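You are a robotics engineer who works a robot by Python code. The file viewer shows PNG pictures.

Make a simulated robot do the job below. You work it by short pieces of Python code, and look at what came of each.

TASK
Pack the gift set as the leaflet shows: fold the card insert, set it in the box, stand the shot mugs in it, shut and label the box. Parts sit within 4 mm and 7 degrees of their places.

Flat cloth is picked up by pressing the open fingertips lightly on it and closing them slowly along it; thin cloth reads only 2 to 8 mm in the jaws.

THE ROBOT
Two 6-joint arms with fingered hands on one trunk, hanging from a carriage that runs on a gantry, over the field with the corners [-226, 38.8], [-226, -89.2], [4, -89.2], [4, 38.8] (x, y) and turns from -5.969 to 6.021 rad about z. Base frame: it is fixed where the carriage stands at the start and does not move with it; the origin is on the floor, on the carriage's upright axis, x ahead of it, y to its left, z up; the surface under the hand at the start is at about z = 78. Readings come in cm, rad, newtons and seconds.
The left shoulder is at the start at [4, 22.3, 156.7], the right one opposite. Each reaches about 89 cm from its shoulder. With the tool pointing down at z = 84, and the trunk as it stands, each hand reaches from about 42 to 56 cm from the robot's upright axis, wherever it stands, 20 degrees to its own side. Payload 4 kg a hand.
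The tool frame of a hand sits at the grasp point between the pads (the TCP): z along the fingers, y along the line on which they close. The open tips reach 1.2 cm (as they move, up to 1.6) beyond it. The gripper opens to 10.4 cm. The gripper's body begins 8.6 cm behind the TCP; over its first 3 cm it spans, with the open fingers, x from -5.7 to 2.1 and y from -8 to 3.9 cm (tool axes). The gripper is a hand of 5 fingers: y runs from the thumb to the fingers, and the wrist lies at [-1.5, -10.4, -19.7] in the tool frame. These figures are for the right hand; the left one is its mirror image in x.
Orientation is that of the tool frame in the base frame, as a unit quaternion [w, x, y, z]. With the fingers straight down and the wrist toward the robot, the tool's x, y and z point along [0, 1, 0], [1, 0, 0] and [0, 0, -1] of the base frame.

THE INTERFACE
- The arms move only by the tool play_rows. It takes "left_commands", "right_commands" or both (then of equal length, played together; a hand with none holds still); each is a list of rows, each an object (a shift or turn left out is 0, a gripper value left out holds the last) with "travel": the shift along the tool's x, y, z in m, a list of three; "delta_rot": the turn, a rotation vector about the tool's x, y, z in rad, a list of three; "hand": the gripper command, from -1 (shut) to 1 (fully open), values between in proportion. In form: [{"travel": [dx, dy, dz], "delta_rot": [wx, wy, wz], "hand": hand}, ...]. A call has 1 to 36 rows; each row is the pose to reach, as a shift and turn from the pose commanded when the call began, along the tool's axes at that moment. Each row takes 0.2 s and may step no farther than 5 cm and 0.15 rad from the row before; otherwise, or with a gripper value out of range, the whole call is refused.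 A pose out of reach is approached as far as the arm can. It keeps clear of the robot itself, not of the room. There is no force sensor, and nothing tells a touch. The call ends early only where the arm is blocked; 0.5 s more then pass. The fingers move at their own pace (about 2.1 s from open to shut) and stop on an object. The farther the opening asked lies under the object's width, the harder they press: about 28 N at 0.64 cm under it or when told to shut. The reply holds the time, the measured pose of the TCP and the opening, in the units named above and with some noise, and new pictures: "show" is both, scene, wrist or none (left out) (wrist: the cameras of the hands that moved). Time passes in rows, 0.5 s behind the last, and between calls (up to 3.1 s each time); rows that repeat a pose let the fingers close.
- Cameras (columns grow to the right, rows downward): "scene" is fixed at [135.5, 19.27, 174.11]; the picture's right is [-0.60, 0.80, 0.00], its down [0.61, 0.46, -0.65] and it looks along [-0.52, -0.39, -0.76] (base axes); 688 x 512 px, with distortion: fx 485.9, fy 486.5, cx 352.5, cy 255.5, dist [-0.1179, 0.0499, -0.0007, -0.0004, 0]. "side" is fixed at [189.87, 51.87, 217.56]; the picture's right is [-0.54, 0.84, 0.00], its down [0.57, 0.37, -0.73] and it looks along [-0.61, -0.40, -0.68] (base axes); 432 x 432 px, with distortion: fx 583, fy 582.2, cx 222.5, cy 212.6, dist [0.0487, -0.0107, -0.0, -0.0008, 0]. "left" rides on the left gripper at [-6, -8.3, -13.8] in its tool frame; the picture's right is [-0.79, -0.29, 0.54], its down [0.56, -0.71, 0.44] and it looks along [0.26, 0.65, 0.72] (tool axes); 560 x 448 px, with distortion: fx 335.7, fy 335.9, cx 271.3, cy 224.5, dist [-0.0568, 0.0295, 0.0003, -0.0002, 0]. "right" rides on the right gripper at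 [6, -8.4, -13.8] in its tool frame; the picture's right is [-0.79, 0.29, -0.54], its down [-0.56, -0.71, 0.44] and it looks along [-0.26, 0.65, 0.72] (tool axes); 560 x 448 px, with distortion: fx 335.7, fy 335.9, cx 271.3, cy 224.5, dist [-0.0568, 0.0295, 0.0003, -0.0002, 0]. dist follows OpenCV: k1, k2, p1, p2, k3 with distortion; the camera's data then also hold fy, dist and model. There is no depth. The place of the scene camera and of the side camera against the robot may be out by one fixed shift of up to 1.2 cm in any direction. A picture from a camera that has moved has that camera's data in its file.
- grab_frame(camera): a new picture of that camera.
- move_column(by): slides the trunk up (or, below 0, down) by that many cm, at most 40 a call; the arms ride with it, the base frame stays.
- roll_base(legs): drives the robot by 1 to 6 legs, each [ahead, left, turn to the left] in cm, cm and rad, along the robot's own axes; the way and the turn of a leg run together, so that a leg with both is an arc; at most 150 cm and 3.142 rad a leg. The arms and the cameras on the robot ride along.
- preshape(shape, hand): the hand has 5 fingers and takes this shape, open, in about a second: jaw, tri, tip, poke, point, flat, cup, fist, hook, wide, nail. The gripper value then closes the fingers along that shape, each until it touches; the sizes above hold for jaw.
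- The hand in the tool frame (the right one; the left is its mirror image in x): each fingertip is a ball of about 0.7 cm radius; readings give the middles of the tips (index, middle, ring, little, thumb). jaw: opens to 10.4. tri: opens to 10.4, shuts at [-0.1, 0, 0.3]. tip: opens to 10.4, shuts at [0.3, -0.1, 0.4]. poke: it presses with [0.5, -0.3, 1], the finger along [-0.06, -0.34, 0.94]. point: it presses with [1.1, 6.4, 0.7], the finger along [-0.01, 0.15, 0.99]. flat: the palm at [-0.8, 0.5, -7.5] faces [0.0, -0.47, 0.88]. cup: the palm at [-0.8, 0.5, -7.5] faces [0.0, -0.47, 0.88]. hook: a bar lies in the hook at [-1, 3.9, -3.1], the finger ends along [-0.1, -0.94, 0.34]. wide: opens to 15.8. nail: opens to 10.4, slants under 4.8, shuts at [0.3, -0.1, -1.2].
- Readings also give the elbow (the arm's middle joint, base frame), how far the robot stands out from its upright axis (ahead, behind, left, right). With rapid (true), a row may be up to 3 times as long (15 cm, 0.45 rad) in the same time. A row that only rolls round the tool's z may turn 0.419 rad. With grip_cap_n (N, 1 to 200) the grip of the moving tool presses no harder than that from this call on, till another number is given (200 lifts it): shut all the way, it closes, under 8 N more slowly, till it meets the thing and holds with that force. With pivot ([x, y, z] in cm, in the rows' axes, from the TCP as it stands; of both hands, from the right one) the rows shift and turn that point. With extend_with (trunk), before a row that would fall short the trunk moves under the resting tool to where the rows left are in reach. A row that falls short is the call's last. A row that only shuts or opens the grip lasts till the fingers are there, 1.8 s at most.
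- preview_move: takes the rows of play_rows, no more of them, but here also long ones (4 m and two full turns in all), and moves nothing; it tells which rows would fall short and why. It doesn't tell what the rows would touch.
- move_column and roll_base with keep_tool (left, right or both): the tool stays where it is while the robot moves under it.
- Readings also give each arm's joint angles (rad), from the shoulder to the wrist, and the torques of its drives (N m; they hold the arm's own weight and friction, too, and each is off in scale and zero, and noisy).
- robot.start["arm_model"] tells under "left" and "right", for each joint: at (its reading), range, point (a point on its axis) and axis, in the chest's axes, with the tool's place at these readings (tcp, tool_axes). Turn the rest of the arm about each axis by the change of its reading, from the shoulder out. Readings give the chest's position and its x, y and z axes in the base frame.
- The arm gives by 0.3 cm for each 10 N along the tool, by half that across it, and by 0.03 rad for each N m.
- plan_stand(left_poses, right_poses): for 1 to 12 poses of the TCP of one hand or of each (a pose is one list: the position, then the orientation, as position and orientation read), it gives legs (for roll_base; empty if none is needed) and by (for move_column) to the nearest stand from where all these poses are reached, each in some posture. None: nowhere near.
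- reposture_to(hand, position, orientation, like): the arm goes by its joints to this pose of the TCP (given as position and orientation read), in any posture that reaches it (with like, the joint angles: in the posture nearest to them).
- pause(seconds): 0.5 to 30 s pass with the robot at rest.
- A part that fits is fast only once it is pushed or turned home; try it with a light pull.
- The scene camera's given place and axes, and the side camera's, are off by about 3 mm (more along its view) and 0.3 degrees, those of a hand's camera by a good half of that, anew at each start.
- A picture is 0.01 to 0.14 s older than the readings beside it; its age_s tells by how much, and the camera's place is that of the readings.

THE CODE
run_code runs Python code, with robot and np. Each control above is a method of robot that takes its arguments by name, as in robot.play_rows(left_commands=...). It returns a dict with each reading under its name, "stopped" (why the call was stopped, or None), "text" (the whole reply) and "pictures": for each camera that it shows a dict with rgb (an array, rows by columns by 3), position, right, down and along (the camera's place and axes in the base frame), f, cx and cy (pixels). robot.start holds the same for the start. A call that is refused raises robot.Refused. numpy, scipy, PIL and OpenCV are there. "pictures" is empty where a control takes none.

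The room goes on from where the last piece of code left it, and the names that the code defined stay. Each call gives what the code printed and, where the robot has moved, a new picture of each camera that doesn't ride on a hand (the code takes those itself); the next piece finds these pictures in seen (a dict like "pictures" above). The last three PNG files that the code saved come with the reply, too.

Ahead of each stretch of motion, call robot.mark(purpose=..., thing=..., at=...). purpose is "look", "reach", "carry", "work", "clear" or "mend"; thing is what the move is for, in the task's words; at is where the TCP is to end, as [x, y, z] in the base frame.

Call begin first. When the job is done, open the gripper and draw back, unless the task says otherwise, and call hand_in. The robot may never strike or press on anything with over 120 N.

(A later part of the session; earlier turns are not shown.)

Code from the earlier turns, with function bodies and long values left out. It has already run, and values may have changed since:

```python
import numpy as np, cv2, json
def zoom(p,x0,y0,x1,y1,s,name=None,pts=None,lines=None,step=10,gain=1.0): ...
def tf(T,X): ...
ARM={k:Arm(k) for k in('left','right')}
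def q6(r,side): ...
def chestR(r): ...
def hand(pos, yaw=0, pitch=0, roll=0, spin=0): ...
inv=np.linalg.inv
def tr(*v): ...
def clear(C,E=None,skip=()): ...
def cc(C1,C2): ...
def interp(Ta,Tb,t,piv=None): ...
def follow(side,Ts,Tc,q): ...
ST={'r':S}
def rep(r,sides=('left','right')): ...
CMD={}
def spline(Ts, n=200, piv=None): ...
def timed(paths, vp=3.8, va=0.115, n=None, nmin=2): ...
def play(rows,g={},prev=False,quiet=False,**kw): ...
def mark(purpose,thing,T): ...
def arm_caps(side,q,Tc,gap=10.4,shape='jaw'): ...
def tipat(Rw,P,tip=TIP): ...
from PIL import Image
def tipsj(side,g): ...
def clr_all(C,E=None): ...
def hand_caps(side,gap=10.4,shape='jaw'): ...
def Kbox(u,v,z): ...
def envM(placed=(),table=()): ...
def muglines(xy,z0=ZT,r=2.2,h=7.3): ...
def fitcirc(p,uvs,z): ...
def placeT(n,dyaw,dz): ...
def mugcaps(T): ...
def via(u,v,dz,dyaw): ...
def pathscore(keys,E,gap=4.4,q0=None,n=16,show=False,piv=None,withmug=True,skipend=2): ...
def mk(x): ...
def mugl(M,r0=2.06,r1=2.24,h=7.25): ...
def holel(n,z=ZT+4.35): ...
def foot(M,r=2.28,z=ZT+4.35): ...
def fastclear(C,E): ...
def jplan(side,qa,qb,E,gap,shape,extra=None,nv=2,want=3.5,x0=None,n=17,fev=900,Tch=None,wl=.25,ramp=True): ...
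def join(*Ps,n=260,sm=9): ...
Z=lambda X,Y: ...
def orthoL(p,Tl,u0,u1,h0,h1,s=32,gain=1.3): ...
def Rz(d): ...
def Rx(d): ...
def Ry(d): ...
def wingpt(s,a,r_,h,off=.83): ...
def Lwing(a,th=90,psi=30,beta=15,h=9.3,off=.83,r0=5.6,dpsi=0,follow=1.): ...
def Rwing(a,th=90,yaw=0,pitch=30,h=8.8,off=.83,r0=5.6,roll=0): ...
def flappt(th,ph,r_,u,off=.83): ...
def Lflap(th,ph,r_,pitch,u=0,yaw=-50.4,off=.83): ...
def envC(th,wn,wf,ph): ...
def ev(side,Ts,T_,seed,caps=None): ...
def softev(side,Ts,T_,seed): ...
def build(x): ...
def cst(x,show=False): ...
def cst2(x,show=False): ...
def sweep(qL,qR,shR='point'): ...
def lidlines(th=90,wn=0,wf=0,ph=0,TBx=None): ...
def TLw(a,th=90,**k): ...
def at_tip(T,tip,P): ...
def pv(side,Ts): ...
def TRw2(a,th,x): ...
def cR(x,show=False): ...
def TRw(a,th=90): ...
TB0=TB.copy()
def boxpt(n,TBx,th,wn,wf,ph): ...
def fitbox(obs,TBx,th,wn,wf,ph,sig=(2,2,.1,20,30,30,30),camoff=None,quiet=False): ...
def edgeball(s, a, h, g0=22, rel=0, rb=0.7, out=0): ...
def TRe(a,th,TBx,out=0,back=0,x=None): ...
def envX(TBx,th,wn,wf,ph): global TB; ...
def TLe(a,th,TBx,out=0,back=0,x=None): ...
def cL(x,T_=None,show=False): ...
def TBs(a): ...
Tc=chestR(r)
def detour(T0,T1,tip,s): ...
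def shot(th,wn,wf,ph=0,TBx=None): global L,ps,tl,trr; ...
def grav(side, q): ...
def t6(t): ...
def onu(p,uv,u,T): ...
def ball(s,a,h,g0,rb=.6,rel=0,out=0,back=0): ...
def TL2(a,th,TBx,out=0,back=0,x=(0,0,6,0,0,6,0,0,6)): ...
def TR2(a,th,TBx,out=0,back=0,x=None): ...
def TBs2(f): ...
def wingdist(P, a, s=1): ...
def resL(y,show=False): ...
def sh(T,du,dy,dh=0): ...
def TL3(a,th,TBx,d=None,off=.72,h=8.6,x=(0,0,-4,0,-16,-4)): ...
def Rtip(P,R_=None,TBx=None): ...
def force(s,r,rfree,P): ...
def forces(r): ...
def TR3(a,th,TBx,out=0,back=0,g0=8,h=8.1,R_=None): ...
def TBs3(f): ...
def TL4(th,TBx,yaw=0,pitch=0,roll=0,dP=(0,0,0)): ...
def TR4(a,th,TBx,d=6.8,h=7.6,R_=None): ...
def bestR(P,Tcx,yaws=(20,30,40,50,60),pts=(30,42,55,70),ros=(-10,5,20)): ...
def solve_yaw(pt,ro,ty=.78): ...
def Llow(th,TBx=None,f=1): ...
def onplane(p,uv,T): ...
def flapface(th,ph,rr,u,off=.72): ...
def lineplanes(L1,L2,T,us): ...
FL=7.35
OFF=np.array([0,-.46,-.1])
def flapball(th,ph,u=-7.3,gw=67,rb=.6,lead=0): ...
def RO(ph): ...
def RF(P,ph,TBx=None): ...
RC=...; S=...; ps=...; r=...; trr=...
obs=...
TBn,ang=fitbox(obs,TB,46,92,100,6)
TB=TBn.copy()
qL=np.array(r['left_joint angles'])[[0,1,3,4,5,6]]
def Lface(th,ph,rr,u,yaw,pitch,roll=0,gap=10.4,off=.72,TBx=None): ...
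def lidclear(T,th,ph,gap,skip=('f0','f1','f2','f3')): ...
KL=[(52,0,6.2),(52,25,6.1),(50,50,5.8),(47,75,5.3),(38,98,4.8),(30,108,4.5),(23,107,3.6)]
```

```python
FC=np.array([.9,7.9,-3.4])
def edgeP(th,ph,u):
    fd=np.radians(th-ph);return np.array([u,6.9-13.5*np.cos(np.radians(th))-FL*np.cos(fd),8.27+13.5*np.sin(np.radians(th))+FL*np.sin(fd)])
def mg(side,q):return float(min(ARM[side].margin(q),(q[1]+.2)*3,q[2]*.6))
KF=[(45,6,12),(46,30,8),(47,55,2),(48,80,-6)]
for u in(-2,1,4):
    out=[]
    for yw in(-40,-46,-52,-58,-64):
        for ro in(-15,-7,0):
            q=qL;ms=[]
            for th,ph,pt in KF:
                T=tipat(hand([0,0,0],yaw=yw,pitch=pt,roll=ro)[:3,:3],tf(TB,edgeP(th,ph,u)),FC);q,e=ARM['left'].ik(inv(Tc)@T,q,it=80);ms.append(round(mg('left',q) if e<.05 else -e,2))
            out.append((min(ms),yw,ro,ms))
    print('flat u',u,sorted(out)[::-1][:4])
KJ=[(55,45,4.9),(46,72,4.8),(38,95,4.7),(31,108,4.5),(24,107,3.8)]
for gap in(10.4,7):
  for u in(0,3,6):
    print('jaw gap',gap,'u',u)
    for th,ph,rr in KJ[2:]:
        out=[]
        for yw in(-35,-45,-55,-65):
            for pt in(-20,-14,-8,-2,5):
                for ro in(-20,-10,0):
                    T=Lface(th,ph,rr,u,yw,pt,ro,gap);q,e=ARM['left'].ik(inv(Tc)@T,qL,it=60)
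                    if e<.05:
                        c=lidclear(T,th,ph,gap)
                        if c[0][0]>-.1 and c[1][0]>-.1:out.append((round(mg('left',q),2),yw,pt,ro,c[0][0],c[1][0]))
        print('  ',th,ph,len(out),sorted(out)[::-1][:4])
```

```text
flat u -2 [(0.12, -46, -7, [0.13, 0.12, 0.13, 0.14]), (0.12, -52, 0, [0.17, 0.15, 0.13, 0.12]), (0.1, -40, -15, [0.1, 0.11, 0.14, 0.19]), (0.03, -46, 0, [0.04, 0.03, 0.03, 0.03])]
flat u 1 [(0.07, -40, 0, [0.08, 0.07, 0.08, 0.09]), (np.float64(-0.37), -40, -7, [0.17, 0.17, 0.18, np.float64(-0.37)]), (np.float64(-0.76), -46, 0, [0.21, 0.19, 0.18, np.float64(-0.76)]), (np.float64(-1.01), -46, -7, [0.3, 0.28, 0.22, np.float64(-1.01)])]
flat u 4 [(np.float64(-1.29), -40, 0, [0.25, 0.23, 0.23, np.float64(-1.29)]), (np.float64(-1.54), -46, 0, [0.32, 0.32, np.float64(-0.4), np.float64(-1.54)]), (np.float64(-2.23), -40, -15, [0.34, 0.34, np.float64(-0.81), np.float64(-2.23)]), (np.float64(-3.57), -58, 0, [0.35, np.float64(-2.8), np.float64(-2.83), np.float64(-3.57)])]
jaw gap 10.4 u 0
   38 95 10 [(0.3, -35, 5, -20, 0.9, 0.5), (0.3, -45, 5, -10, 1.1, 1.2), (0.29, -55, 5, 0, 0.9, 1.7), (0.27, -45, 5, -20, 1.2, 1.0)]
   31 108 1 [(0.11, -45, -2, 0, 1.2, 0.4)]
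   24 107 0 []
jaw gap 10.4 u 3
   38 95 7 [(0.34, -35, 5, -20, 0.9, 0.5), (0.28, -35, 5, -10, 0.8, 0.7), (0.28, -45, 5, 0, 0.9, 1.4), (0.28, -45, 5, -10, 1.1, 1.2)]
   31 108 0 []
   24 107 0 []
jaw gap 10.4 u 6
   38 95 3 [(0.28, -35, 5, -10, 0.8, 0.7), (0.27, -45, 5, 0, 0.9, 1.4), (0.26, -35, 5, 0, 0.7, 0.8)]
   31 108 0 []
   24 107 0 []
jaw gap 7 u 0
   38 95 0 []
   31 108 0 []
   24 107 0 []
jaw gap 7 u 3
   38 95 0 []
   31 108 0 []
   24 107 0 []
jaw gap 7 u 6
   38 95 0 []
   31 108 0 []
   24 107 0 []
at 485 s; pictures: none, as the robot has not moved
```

```python
TBp=TB@tr(0,3.5,0)
qR=np.array(r['right_joint angles'])[[0,1,3,4,5,6]]
for u in(-2,0,2):
    out=[]
    for yw in(-40,-46,-52,-58):
        for ro in(-10,-5,0):
            q=qL;ms=[]
            for X,(th,ph,pt) in zip([TB]+[TBp]*4,[KF[0]]+KF):
                T=tipat(hand([0,0,0],yaw=yw,pitch=pt,roll=ro)[:3,:3],tf(X,edgeP(th,ph,u)),FC);q,e=ARM['left'].ik(inv(Tc)@T,q,it=80);ms.append(round(mg('left',q) if e<.05 else -float(e),2))
            out.append((min(ms),yw,ro,ms))
    print('flat u',u,sorted(out)[::-1][:5])
for v in(-5,-3):print('rim',v,[(float(a),b,c,d) for a,b,c,d in bestR(tf(TBp,[-12.1,v,8]),Tc,yaws=(30,37,44),pts=(36,42,50),ros=(-10,0,13))[:5]])
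for th,ph,rr in[(48,80,4.8),(38,95,4.7),(31,108,4.5),(23,107,3.7)]:
    print('R',th,ph,[(float(a),b,c,d) for a,b,c,d in bestR(tf(TBp,flapface(th,ph,rr,-8.4)+OFF),Tc,yaws=(30,37,44),pts=(36,42,50),ros=(-10,0,13))[:5]])
for u in(-2,1):
    print('jaw u',u)
    for th,ph,rr in KJ:
        out=[];t_=TB;TB=TBp
        for yw in(-40,-50,-60):
            for pt in(-14,-8,-2,5,15,25):
                for ro in(-10,0):
                    T=Lface(th,ph,rr,u,yw,pt,ro);q,e=ARM['left'].ik(inv(Tc)@T,qL,it=60)
                    if e<.05:
                        c=lidclear(T,th,ph,10.4)
                        if c[0][0]>-.1 and c[1][0]>-.1:out.append((round(mg('left',q),2),yw,pt,ro,c[0][0],c[1][0]))
        TB=t_;print('  ',th,ph,len(out),sorted(out)[::-1][:4])
```

```text
flat u -2 [(0.31, -58, -10, [0.34, 0.36, 0.35, 0.34, 0.31]), (0.3, -52, -10, [0.3, 0.32, 0.31, 0.3, 0.3]), (0.3, -58, -5, [0.32, 0.34, 0.32, 0.31, 0.3]), (0.22, -52, -5, [0.23, 0.28, 0.25, 0.23, 0.22]), (0.22, -58, 0, [0.29, 0.32, 0.3, 0.26, 0.22])]
flat u 0 [(0.33, -52, -10, [0.34, 0.36, 0.34, 0.34, 0.33]), (0.31, -52, -5, [0.32, 0.33, 0.32, 0.31, 0.31]), (0.31, -58, 0, [0.33, 0.35, 0.34, 0.32, 0.31]), (0.31, -58, -5, [0.35, 0.38, 0.36, 0.35, 0.31]), (0.28, -46, -10, [0.28, 0.31, 0.31, 0.3, 0.31])]
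flat u 2 [(0.34, -52, -5, [0.35, 0.37, 0.36, 0.35, 0.34]), (0.33, -46, -10, [0.33, 0.35, 0.34, 0.34, 0.34]), (0.31, -46, -5, [0.31, 0.33, 0.32, 0.31, 0.31]), (0.31, -52, 0, [0.33, 0.35, 0.34, 0.32, 0.31]), (0.31, -58, 0, [0.37, 0.39, 0.37, 0.36, 0.31])]
rim -5 [(0.37, 37, 50, -10), (0.35, 37, 50, 0), (0.35, 37, 42, 13), (0.34, 44, 36, 0), (0.34, 44, 36, -10)]
rim -3 [(0.35, 44, 42, 0), (0.35, 44, 42, -10), (0.35, 44, 36, 13), (0.35, 37, 50, 13), (0.35, 37, 50, 0)]
R 48 80 [(0.32, 37, 50, 13), (0.32, 37, 50, 0), (0.32, 37, 50, -10), (0.3, 37, 42, 13), (0.27, 44, 42, -10)]
R 38 95 [(0.31, 37, 42, 0), (0.28, 37, 42, -10), (0.28, 30, 50, 13), (0.27, 30, 50, 0), (0.26, 30, 50, -10)]
R 31 108 [(0.31, 37, 42, 0), (0.3, 30, 50, 13), (0.29, 37, 42, -10), (0.29, 30, 50, 0), (0.28, 30, 50, -10)]
R 23 107 [(0.31, 37, 42, -10), (0.31, 30, 50, 13), (0.31, 30, 50, 0), (0.31, 30, 50, -10), (0.27, 37, 36, 0)]
jaw u -2
   55 45 35 [(0.43, -60, 25, -10, 2.5, 3.7), (0.4, -60, 15, -10, 4.1, 3.8), (0.38, -60, 25, 0, 2.2, 3.6), (0.37, -60, 5, -10, 5.4, 3.8)]
   46 72 26 [(0.39, -60, 15, -10, 1.2, 2.8), (0.36, -60, 5, -10, 2.7, 3.1), (0.34, -60, 15, 0, 1.0, 2.7), (0.34, -60, -2, -10, 3.7, 3.2)]
   38 95 20 [(0.36, -60, 5, -10, 1.0, 1.7), (0.31, -50, 5, -10, 1.1, 1.6), (0.31, -60, -2, -10, 2.1, 2.0), (0.3, -60, 5, 0, 0.8, 1.7)]
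   31 108 15 [(0.31, -50, 5, -10, 0.1, 0.2), (0.31, -60, -2, -10, 1.1, 0.9), (0.3, -50, -2, -10, 1.3, 0.8), (0.28, -50, -8, -10, 2.3, 1.2)]
   24 107 11 [(0.3, -50, -2, -10, 0.7, 0.3), (0.28, -50, -8, -10, 1.8, 0.6), (0.24, -60, -2, 0, 0.4, 0.3), (0.22, -60, -2, -10, 0.5, 0.3)]
jaw u 1
   55 45 32 [(0.48, -60, 25, -10, 2.5, 3.7), (0.45, -60, 25, 0, 2.2, 3.6), (0.45, -60, 15, -10, 4.1, 3.8), (0.42, -60, 5, -10, 5.4, 3.8)]
   46 72 21 [(0.44, -60, 15, -10, 1.2, 2.8), (0.41, -60, 5, -10, 2.7, 3.1), (0.39, -60, 15, 0, 1.0, 2.7), (0.38, -50, 15, -10, 1.2, 2.8)]
   38 95 14 [(0.37, -60, 5, -10, 1.0, 1.7), (0.36, -50, 5, -10, 1.1, 1.6), (0.35, -50, -2, -10, 2.3, 2.1), (0.35, -60, 5, 0, 0.8, 1.7)]
   31 108 10 [(0.36, -50, 5, -10, 0.1, 0.2), (0.35, -50, -2, -10, 1.3, 0.8), (0.33, -60, -2, 0, 1.0, 0.7), (0.31, -40, -2, -10, 1.2, 0.0)]
   24 107 6 [(0.35, -50, -2, -10, 0.7, 0.3), (0.33, -60, -2, 0, 0.4, 0.3), (0.3, -40, -8, -10, 1.7, -0.0), (0.26, -50, -2, 0, 0.5, 0.3)]
at 485 s; pictures: none, as the robot has not moved
```

```python
import inspect
r=ST['r'];print(r['text'])
shot(45,92,92,6,TB)
```

```text
time: 484.6
left_position: [84.71, -20.72, 92.28]
left_orientation: [0.148, 0.45, 0.821, -0.317]
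left_finger_gap: 10.07
left_shape: jaw
left_fingertips: [[-1.01, 5.11, 0.47], [0.97, 5.87, 0.44], [3.03, 5.95, -0.06], [5.5, 5.4, -1.82], [-0.02, -6.07, 0.17]]
left_joint angles: [1.101, -0.023, 0.0, 0.695, 0.084, -1.222, 1.138]
left_joint torques: [22.72, -1.19, 1.58, 9.08, -0.42, 0.14, 0.08]
left_elbow: [45.1, -4.89, 107.07]
right_position: [77.03, -40.22, 96.17]
right_orientation: [0.186, 0.422, 0.822, 0.335]
right_finger_gap: 0.0
right_shape: point
right_fingertips: [[1.18, 6.42, -0.01], [-0.95, -0.8, -5.7], [-2.64, -1.01, -6.25], [-4.24, -1.1, -6.73], [1.8, 3.06, -2.69]]
right_joint angles: [1.103, -0.093, 0.0, 0.611, 1.246, -0.944, -1.307]
right_joint torques: [23.15, -0.71, -0.28, 7.84, 0.04, 0.24, 0.11]
right_elbow: [30.27, -42.95, 107.02]
right joints allow a turn about the tool's z of: [1.222, 0.0]
trunk travel left (down, up): [-37.3, 42.7]
robot x, y, heading: [3.5, -11.78, -0.369]
stands out: [84.0, 9.4, 31.0, 28.3]
chest position: [3.62, -12.07, 119.89]
chest axes: [[0.9326, -0.361, 0.0], [0.361, 0.9326, 0.0003], [-0.0001, -0.0003, 1.0]]
tips in lid [11.38 -3.21  9.02] [-7.16  0.   20.25]
at 485 s; pictures: a.png, b.png, c.png
```

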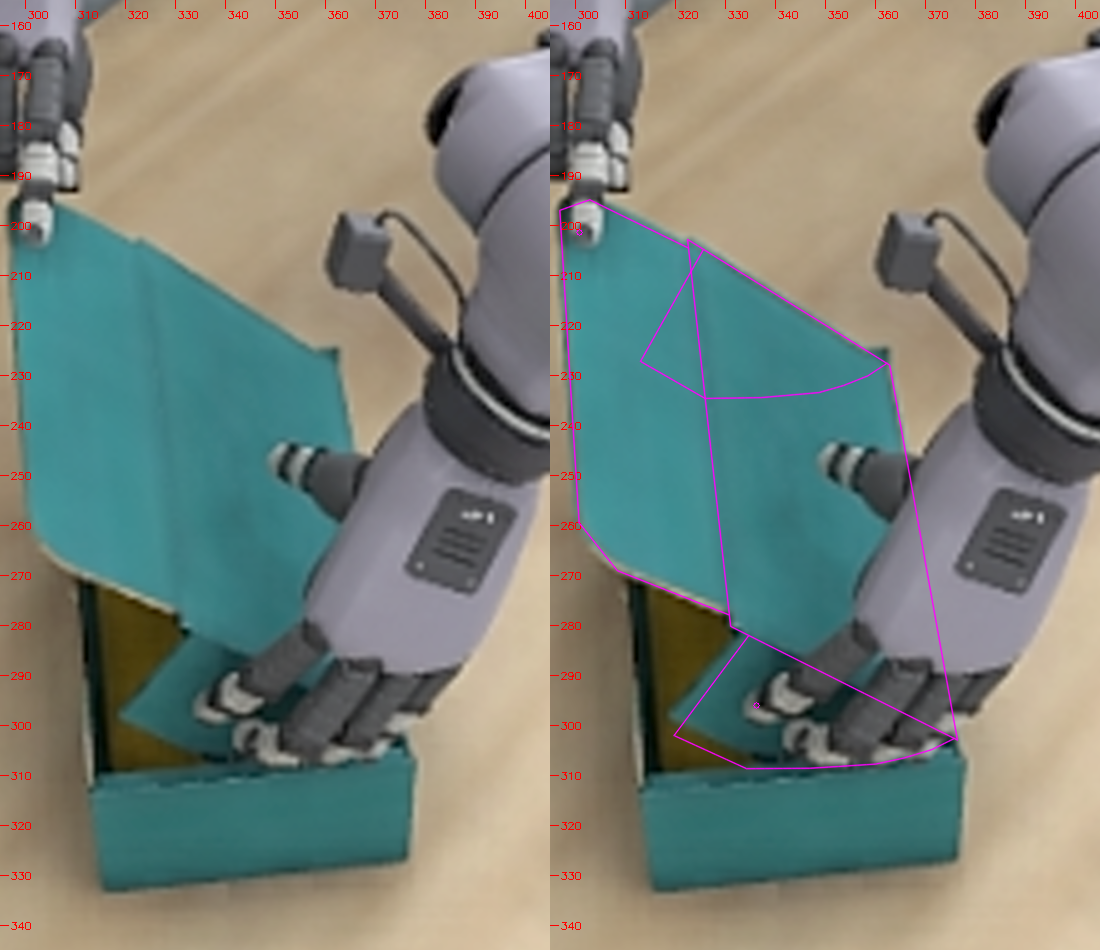

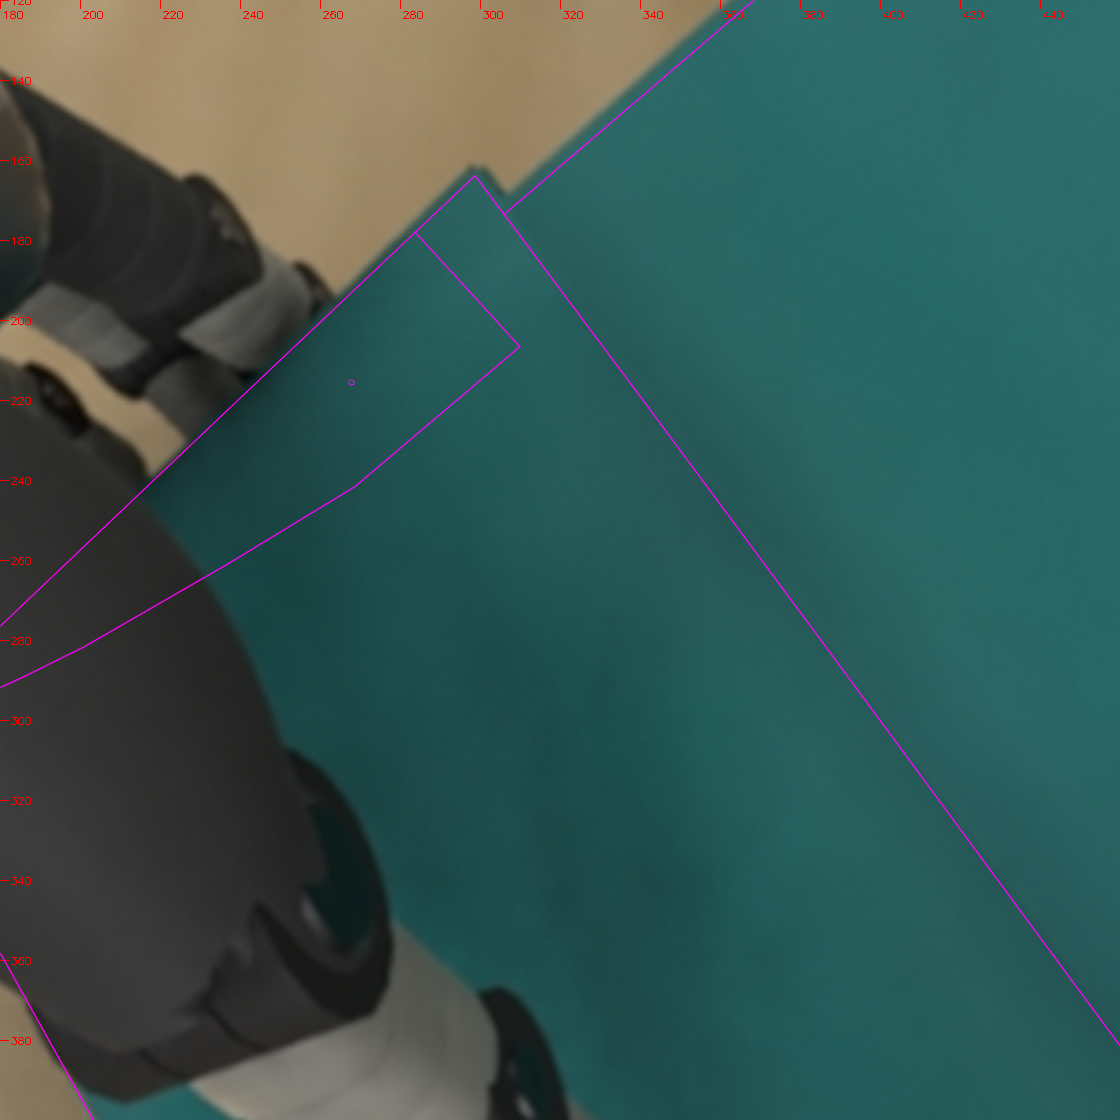

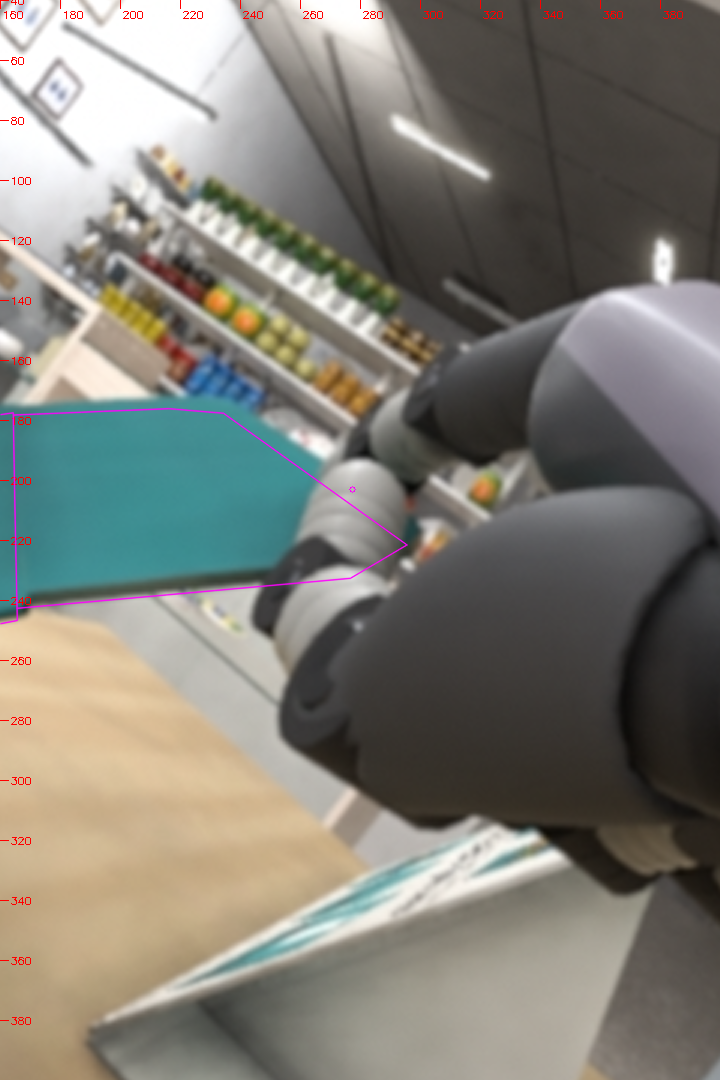

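```python
Image.fromarray(cv2.resize(ps[0]['rgb'],None,fx=1.6,fy=1.6,interpolation=cv2.INTER_CUBIC)).save('a.png')
Image.fromarray(cv2.resize(ps[1]['rgb'],None,fx=2.4,fy=2.4,interpolation=cv2.INTER_CUBIC)).save('b.png')
for n in ['TB','TB0','TBp','FC','KF','KJ','OFF','RF','RO','RRw','PT','LT','Rl','FL','Tc','qR']:
    print(n,np.round(globals().get(n),3) if isinstance(globals().get(n),np.ndarray) else globals().get(n))
```

```text
TB [[  0.72  -0.69   0.    80.06]
 [  0.69   0.72   0.   -26.26]
 [  0.     0.     1.    78.1 ]
 [  0.     0.     0.     1.  ]]
TB0 [[  0.77  -0.64   0.    79.8 ]
 [  0.64   0.77   0.   -23.25]
 [  0.     0.     1.    78.1 ]
 [  0.     0.     0.     1.  ]]
TBp [[  0.72  -0.69   0.    77.64]
 [  0.69   0.72   0.   -23.73]
 [  0.     0.     1.    78.1 ]
 [  0.     0.     0.     1.  ]]
FC [ 0.9  7.9 -3.4]
KF [(45, 6, 12), (46, 30, 8), (47, 55, 2), (48, 80, -6)]
KJ [(55, 45, 4.9), (46, 72, 4.8), (38, 95, 4.7), (31, 108, 4.5), (24, 107, 3.8)]
OFF [ 0.   -0.46 -0.1 ]
RF <function RF at 0x7f8f194300e0>
RO <function RO at 0x7f8f19433380>
RRw [[-0.59  0.68  0.43]
 [ 0.78  0.33  0.54]
 [ 0.23  0.65 -0.72]]
PT [ 1.07  6.31 -0.02]
LT [[-1.1  5.8  0.3]
 [ 1.   5.9  0.4]
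 [ 3.1  5.9  0. ]
 [ 5.5  5.5 -1.8]]
Rl [[ 0.75 -0.64 -0.14]
 [ 0.66  0.73  0.16]
 [ 0.   -0.22  0.98]]
FL 7.35
Tc [[  0.93   0.36   0.     3.69]
 [ -0.36   0.93  -0.   -12.  ]
 [ -0.     0.     1.   119.94]
 [  0.     0.     0.     1.  ]]
qR [ 1.1  -0.09  0.61  1.25 -0.94 -1.31]
at 485 s; pictures: a.png, b.png
```

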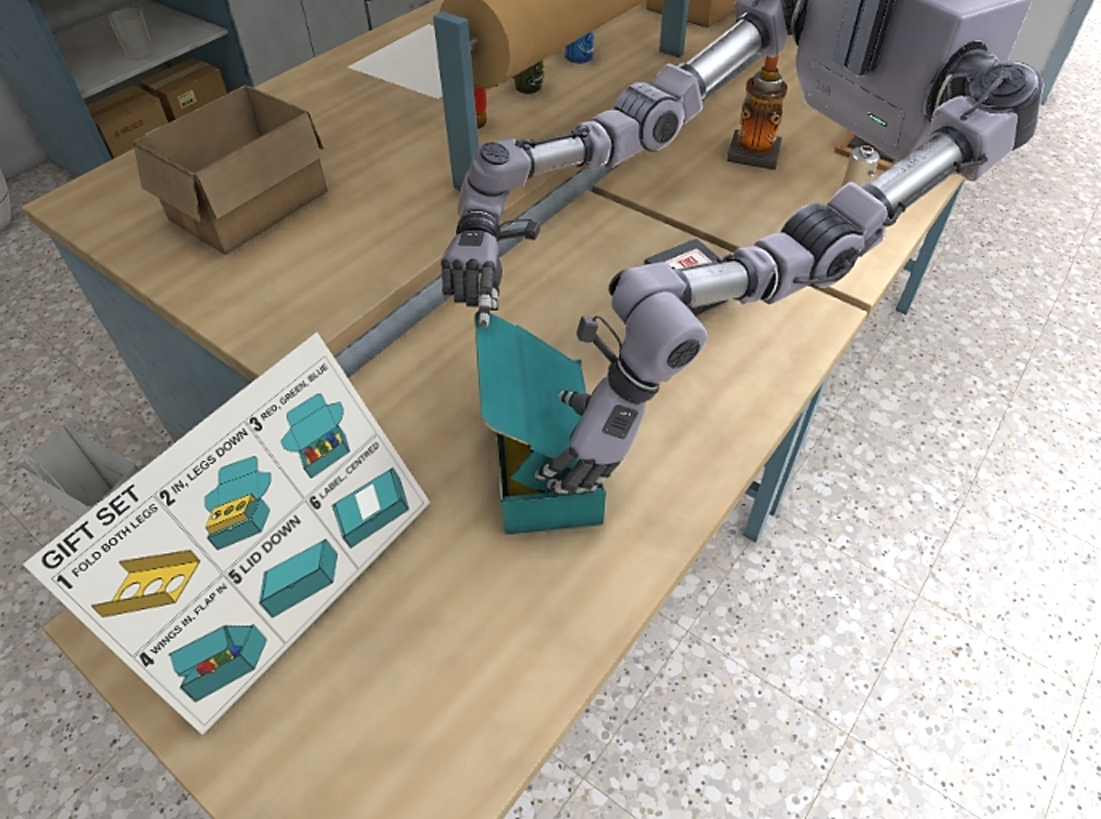

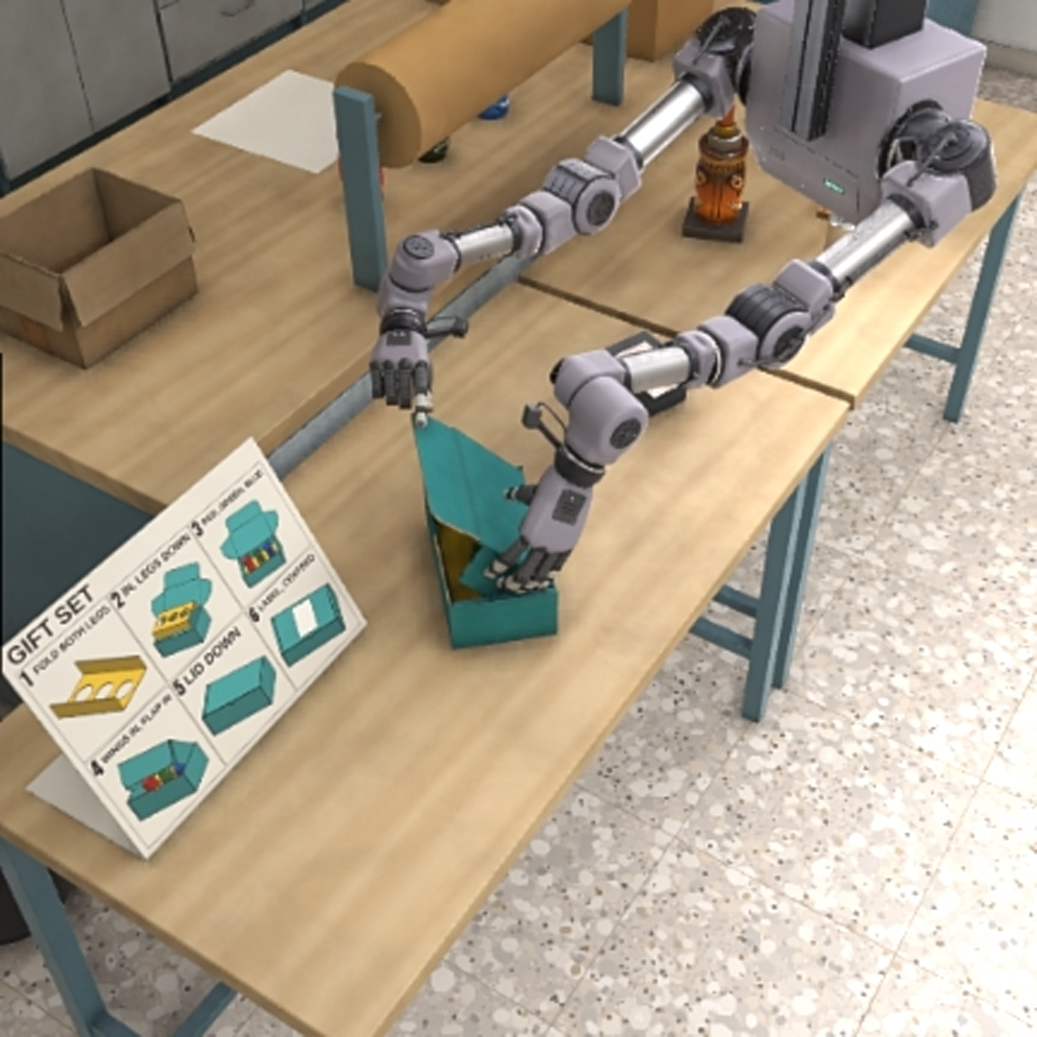

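```python
print([ (n,np.round(a,1).tolist(),np.round(b,1).tolist(),rr) for a,b,rr,n in hand_caps('left',10.4,'jaw')])
r=ST['r'];qL=q6(r,'left');qR=q6(r,'right');Tc=chestR(r)
def Lflat(th,ph,u,pitch,yaw=-52,roll=-6,TBx=None,C=None,lead=0):
    X=TB if TBx is None else TBx;P=edgeP(th,ph,u);e=P-np.array([u,6.9,8.27]);P=P-lead*e/np.linalg.norm(e)
    return tipat(hand([0,0,0],yaw=yaw,pitch=pitch,roll=roll)[:3,:3],tf(X,P),FC if C is None else C)
T0=CMD['left'];print('now',tf(inv(TB),T0[:3,3]),T0[:3,:3].T@TB[:3,:3])
for u in(0,2,4):
  for X in (TB,TBp):
    o=[]
    for th,ph,pt in KF:
        T=Lflat(th,ph,u,pt,TBx=X);q,e=ARM['left'].ik(inv(Tc)@T,qL);o.append((round(e,2),round(mg('left',q),2),q.round(2).tolist()))
    print(u,o)
```

```text
[('f0', [-1.3, 2.6, -9.3], [-1.2, 5.5, -4.5], 1.0), ('f0', [-1.2, 5.5, -4.5], [-1.1, 5.8, 0.3], 0.75), ('f1', [0.8, 2.8, -9.4], [0.9, 5.6, -4.5], 1.0), ('f1', [0.9, 5.6, -4.5], [1.0, 5.9, 0.4], 0.75), ('f2', [2.9, 2.5, -9.5], [3.0, 5.5, -4.8], 1.0), ('f2', [3.0, 5.5, -4.8], [3.1, 5.9, 0.0], 0.75), ('f3', [4.8, 2.0, -9.8], [5.2, 5.0, -5.8], 1.0), ('f3', [5.2, 5.0, -5.8], [5.5, 5.5, -1.8], 0.75), ('th', [-0.6, -3.6, -11.5], [-0.3, -5.4, -5.0], 1.6), ('th', [-0.3, -5.4, -5.0], [-0.0, -6.0, 0.2], 0.85), ('palm', [-0.3, 1.6, -10.0], [0.4, -5.0, -13.0], 2.2), ('palm', [1.6, 1.6, -10.0], [1.5, -5.0, -13.0], 2.2), ('palm', [3.6, 1.6, -10.0], [2.7, -5.0, -13.0], 2.2), ('flange', [1.5, -6.3, -14.2], [1.5, -7.1, -15.3], 3.6), ('cam', [-6.0, -8.6, -14.2], [-1, -7, -15], 0.6), ('cam', [-6.2, -8.9, -14.3], [-6.5, -9.5, -15.0], 1.6)]
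now [ 7.23  0.65 14.22] [[ 0.05  0.85 -0.53]
 [ 0.87 -0.29 -0.39]
 [-0.49 -0.44 -0.75]]
0 [(np.float64(0.0), 0.32, [1.07, -0.08, 0.89, 0.41, -1.22, -0.43]), (np.float64(0.0), 0.31, [1.18, -0.09, 0.63, 0.4, -1.15, -0.46]), (np.float64(0.47), 0.0, [1.58, -0.09, 0.03, 0.46, -0.81, -0.62]), (np.float64(2.79), 0.12, [1.37, -0.1, 0.2, 0.31, -1.12, -0.47])]
0 [(np.float64(0.0), 0.34, [0.95, -0.06, 1.15, 0.41, -1.35, -0.39]), (np.float64(0.0), 0.33, [1.01, -0.07, 0.98, 0.38, -1.32, -0.41]), (np.float64(0.0), 0.32, [1.07, -0.08, 0.82, 0.34, -1.32, -0.43]), (np.float64(0.0), 0.31, [1.13, -0.09, 0.67, 0.29, -1.36, -0.43])]
2 [(np.float64(0.0), 0.36, [1.12, -0.05, 0.8, 0.45, -1.19, -0.46]), (np.float64(0.0), 0.27, [1.27, -0.06, 0.45, 0.45, -1.08, -0.53]), (np.float64(1.28), 0.06, [1.42, -0.07, 0.1, 0.43, -0.94, -0.58]), (np.float64(2.48), 0.33, [1.16, -0.07, 0.64, 0.27, -1.34, -0.42])]
2 [(np.float64(0.0), 0.38, [0.98, -0.02, 1.08, 0.45, -1.33, -0.41]), (np.float64(0.0), 0.36, [1.05, -0.04, 0.91, 0.42, -1.29, -0.44]), (np.float64(0.0), 0.35, [1.12, -0.05, 0.72, 0.38, -1.28, -0.47]), (np.float64(0.0), 0.32, [1.21, -0.06, 0.53, 0.32, -1.3, -0.48])]
4 [(np.float64(0.0), 0.39, [1.18, -0.01, 0.69, 0.5, -1.16, -0.51]), (np.float64(0.94), 0.2, [1.34, -0.03, 0.33, 0.49, -1.03, -0.58]), (np.float64(3.07), 0.06, [1.43, -0.04, 0.09, 0.44, -0.98, -0.59]), (np.float64(3.57), 0.32, [1.21, -0.05, 0.53, 0.3, -1.3, -0.46])]
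4 [(np.float64(0.0), 0.41, [1.01, 0.01, 1.01, 0.49, -1.31, -0.45]), (np.float64(0.0), 0.4, [1.09, -0.0, 0.81, 0.46, -1.26, -0.48]), (np.float64(0.0), 0.35, [1.19, -0.02, 0.59, 0.42, -1.23, -0.52]), (np.float64(0.28), 0.25, [1.27, -0.03, 0.41, 0.35, -1.25, -0.52])]
at 485 s; pictures: none, as the robot has not moved
```

```python
E=envX(TB,45,92,92,6)
Tcon=Lflat(45,6,1,12)
def shb(T,du,dv,dz,X=None):return tr(*((TB if X is None else X)[:3,:3]@np.array([du,dv,dz])))@T
Thov=shb(Tcon,0,-1,8)
T0=CMD['left'];A=shb(T0,1.8,0,.6);B=shb(interp(T0,Thov,.12),4.5,0,4.5);Cc=shb(interp(T0,Thov,.55),4,0,5)
Pth=spline([T0,A,B,Cc,Thov],120)
CR=arm_caps('right',qR,Tc,0,'tip')
Q=follow('left',Pth,Tc,qL);print(Q is None)
for i in range(0,120,8):
    C=arm_caps('left',Q[i],Tc,10.4,'jaw');print(i,tf(inv(TB),Pth[i][:3,3]).round(1),Q[i].round(2),round(mg('left',Q[i]),2),clear(C,E)[:2],cc(C,CR))
rows=timed({'left':Pth},3.2,.11);print(len(rows['left']))
```

```text
False
0 [ 7.2  0.6 14.2] [ 1.12 -0.02  0.67  0.09 -1.21  1.13] 0.38 [(0.1, 'f0', 'wingF0'), (0.1, 'f0', 'wingF1')] (14.7, 'th', 'f0')
8 [ 9.5  0.6 15.4] [ 1.21  0.01  0.51  0.12 -1.15  1.09] 0.31 [(2.3, 'f0', 'wingF0'), (2.3, 'f0', 'wingF1')] (16.4, 'th', 'f0')
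16 [10.6  0.4 18.4] [ 1.3   0.03  0.43  0.15 -1.14  0.97] 0.26 [(3.3, 'f0', 'lid'), (3.3, 'f0', 'wingF0')] (17.7, 'th', 'f0')
24 [10.9  0.3 20.5] [ 1.32  0.04  0.44  0.18 -1.15  0.85] 0.27 [(3.6, 'f0', 'lid'), (3.9, 'f0', 'flap')] (18.5, 'th', 'f0')
32 [10.6  0.2 21.9] [ 1.32  0.04  0.49  0.19 -1.17  0.75] 0.29 [(3.6, 'f0', 'flap'), (3.9, 'f1', 'lid')] (18.8, 'th', 'f0')
40 [10.1  0.  23.1] [ 1.33  0.04  0.52  0.22 -1.19  0.64] 0.31 [(3.3, 'f0', 'flap'), (4.3, 'f1', 'lid')] (18.8, 'th', 'f0')
48 [ 9.5 -0.2 24.2] [ 1.33  0.03  0.55  0.24 -1.2   0.53] 0.33 [(3.0, 'f0', 'flap'), (4.9, 'f1', 'lid')] (18.7, 'th', 'f0')
56 [ 8.7 -0.5 24.9] [ 1.33  0.02  0.58  0.26 -1.2   0.42] 0.35 [(2.8, 'f0', 'flap'), (5.4, 'f2', 'lid')] (18.5, 'th', 'f0')
64 [ 7.9 -0.8 25.4] [ 1.32  0.02  0.6   0.28 -1.21  0.31] 0.36 [(3.0, 'f1', 'flap'), (5.9, 'f2', 'lid')] (18.3, 'th', 'f0')
72 [ 7.1 -1.  25.5] [ 1.31  0.01  0.63  0.31 -1.21  0.21] 0.38 [(2.7, 'f1', 'flap'), (6.3, 'f2', 'lid')] (18.0, 'th', 'f0')
80 [ 6.2 -1.2 25.5] [ 1.3   0.    0.66  0.33 -1.22  0.11] 0.39 [(2.6, 'f1', 'flap'), (6.8, 'f2', 'lid')] (17.7, 'th', 'f0')
88 [ 5.2 -1.4 25.5] [ 1.29 -0.01  0.69  0.35 -1.23  0.01] 0.39 [(2.6, 'f1', 'flap'), (7.4, 'f2', 'lid')] (16.5, 'f0', 'fc')
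96 [ 4.1 -1.7 25.6] [ 1.28 -0.02  0.71  0.37 -1.24 -0.1 ] 0.38 [(2.7, 'f2', 'flap'), (8.0, 'f2', 'lid')] (14.8, 'f0', 'fc')
104 [ 2.8 -1.9 25.6] [ 1.26 -0.04  0.74  0.39 -1.26 -0.2 ] 0.36 [(2.9, 'f2', 'flap'), (8.4, 'th', 'lid')] (13.1, 'f0', 'fc')
112 [ 1.5 -2.1 25.6] [ 1.25 -0.05  0.77  0.41 -1.27 -0.3 ] 0.35 [(3.0, 'f1', 'flap'), (8.1, 'th', 'lid')] (11.2, 'f0', 'fc')
17
at 485 s; pictures: none, as the robot has not moved
```

```python
A=shb(T0,1.5,0.2,.5);B=shb(interp(T0,Thov,.12),3.4,1,4.5);Cc=shb(interp(T0,Thov,.55),3,1,4.7)
Pth=spline([T0,A,B,Cc,Thov],120)
Q=follow('left',Pth,Tc,qL)
print(min(mg('left',q) for q in Q),Q[:,2].min(),[clear(arm_caps('left',Q[i],Tc,10.4,'jaw'),E)[0] for i in range(8,120,10)])
if Q[:,2].min()>.48:
    mark('reach','box flap',Tcon)
    r=play(timed({'left':Pth},3.2,.11))
    r=robot.preshape(shape='flat',hand='left');rep(r);print(r['text'])
    shot(45,92,92,6,TB)
    zoom(ps[0],270,110,430,345,5,'a.png',step=10,gain=1.2)
    Image.fromarray(ps[3]['rgb']).resize((1120,896)).save('b.png')
```

```text
0.3317495023175349 0.598212818117704 [(1.9, 'f0', 'wingF0'), (2.3, 'f0', 'lid'), (2.8, 'f0', 'lid'), (2.9, 'f0', 'flap'), (2.9, 'f0', 'flap'), (3.2, 'f1', 'flap'), (3.1, 'f1', 'flap'), (3.1, 'f1', 'flap'), (2.9, 'f1', 'flap'), (2.9, 'f1', 'flap'), (3.0, 'f1', 'flap'), (3.1, 'f1', 'flap')]
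t 488.4 stopped None base [3.5, -11.78, -0.369] chest [3.6, -12.1, 119.89]
left [81.65, -27.62, 103.79] [0.117, 0.937, 0.329, -0.014] gap 10.34 q [ 1.23 -0.07  0.82  0.41 -1.3  -0.39]
left meas-cmd [-0.15  0.06  0.1 ] [-0.1  -0.18  0.08]
t 489.3 stopped None base [3.5, -11.78, -0.369] chest [3.61, -12.09, 119.89]
left [81.68, -27.54, 103.91] [0.118, 0.937, 0.329, -0.014] gap 9.58 q [ 1.23 -0.07  0.82  0.42 -1.3  -0.38]
right [77.0, -40.26, 96.12] [0.185, 0.421, 0.822, 0.335] gap 9.6 q [ 1.1  -0.09  0.61  1.24 -0.94 -1.31]
time: 489.3
left_position: [81.68, -27.54, 103.91]
left_orientation: [0.118, 0.937, 0.329, -0.014]
left_finger_gap: 9.58
left_shape: flat
left_fingertips: [[-1.47, 9.52, -2.3], [0.94, 10.4, -1.67], [3.55, 9.47, -1.93], [5.82, 7.14, -3.1], [-4.73, 5.26, -4.61]]
left_joint angles: [1.229, -0.068, 0.0, 0.824, 0.417, -1.302, -0.384]
left_joint torques: [22.69, -1.0, 1.59, 8.64, -0.01, 0.43, 0.14]
left_elbow: [45.61, -6.88, 111.32]
right_position: [77.0, -40.26, 96.12]
right_orientation: [0.185, 0.421, 0.822, 0.335]
right_finger_gap: 9.6
right_shape: point
right_fingertips: [[1.1, 6.29, 0.03], [-0.95, -0.8, -5.7], [-2.64, -1.01, -6.25], [-4.24, -1.1, -6.73], [1.8, 3.06, -2.69]]
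right_joint angles: [1.103, -0.093, 0.0, 0.611, 1.244, -0.944, -1.307]
right_joint torques: [24.18, -1.78, -0.32, 9.09, 0.42, 0.37, 0.11]
right_elbow: [30.27, -42.95, 107.02]
trunk travel left (down, up): [-37.3, 42.7]
robot x, y, heading: [3.5, -11.78, -0.369]
stands out: [89.0, 9.4, 28.8, 28.3]
chest position: [3.61, -12.09, 119.89]
chest axes: [[0.9325, -0.3611, 0.0], [0.3611, 0.9325, 0.0], [0.0, 0.0, 1.0]]
tips in lid [-1.58  3.06 27.97] [-7.28 -0.17 20.18]
at 489 s; pictures: scene, side, c.png, a.png, b.png
```

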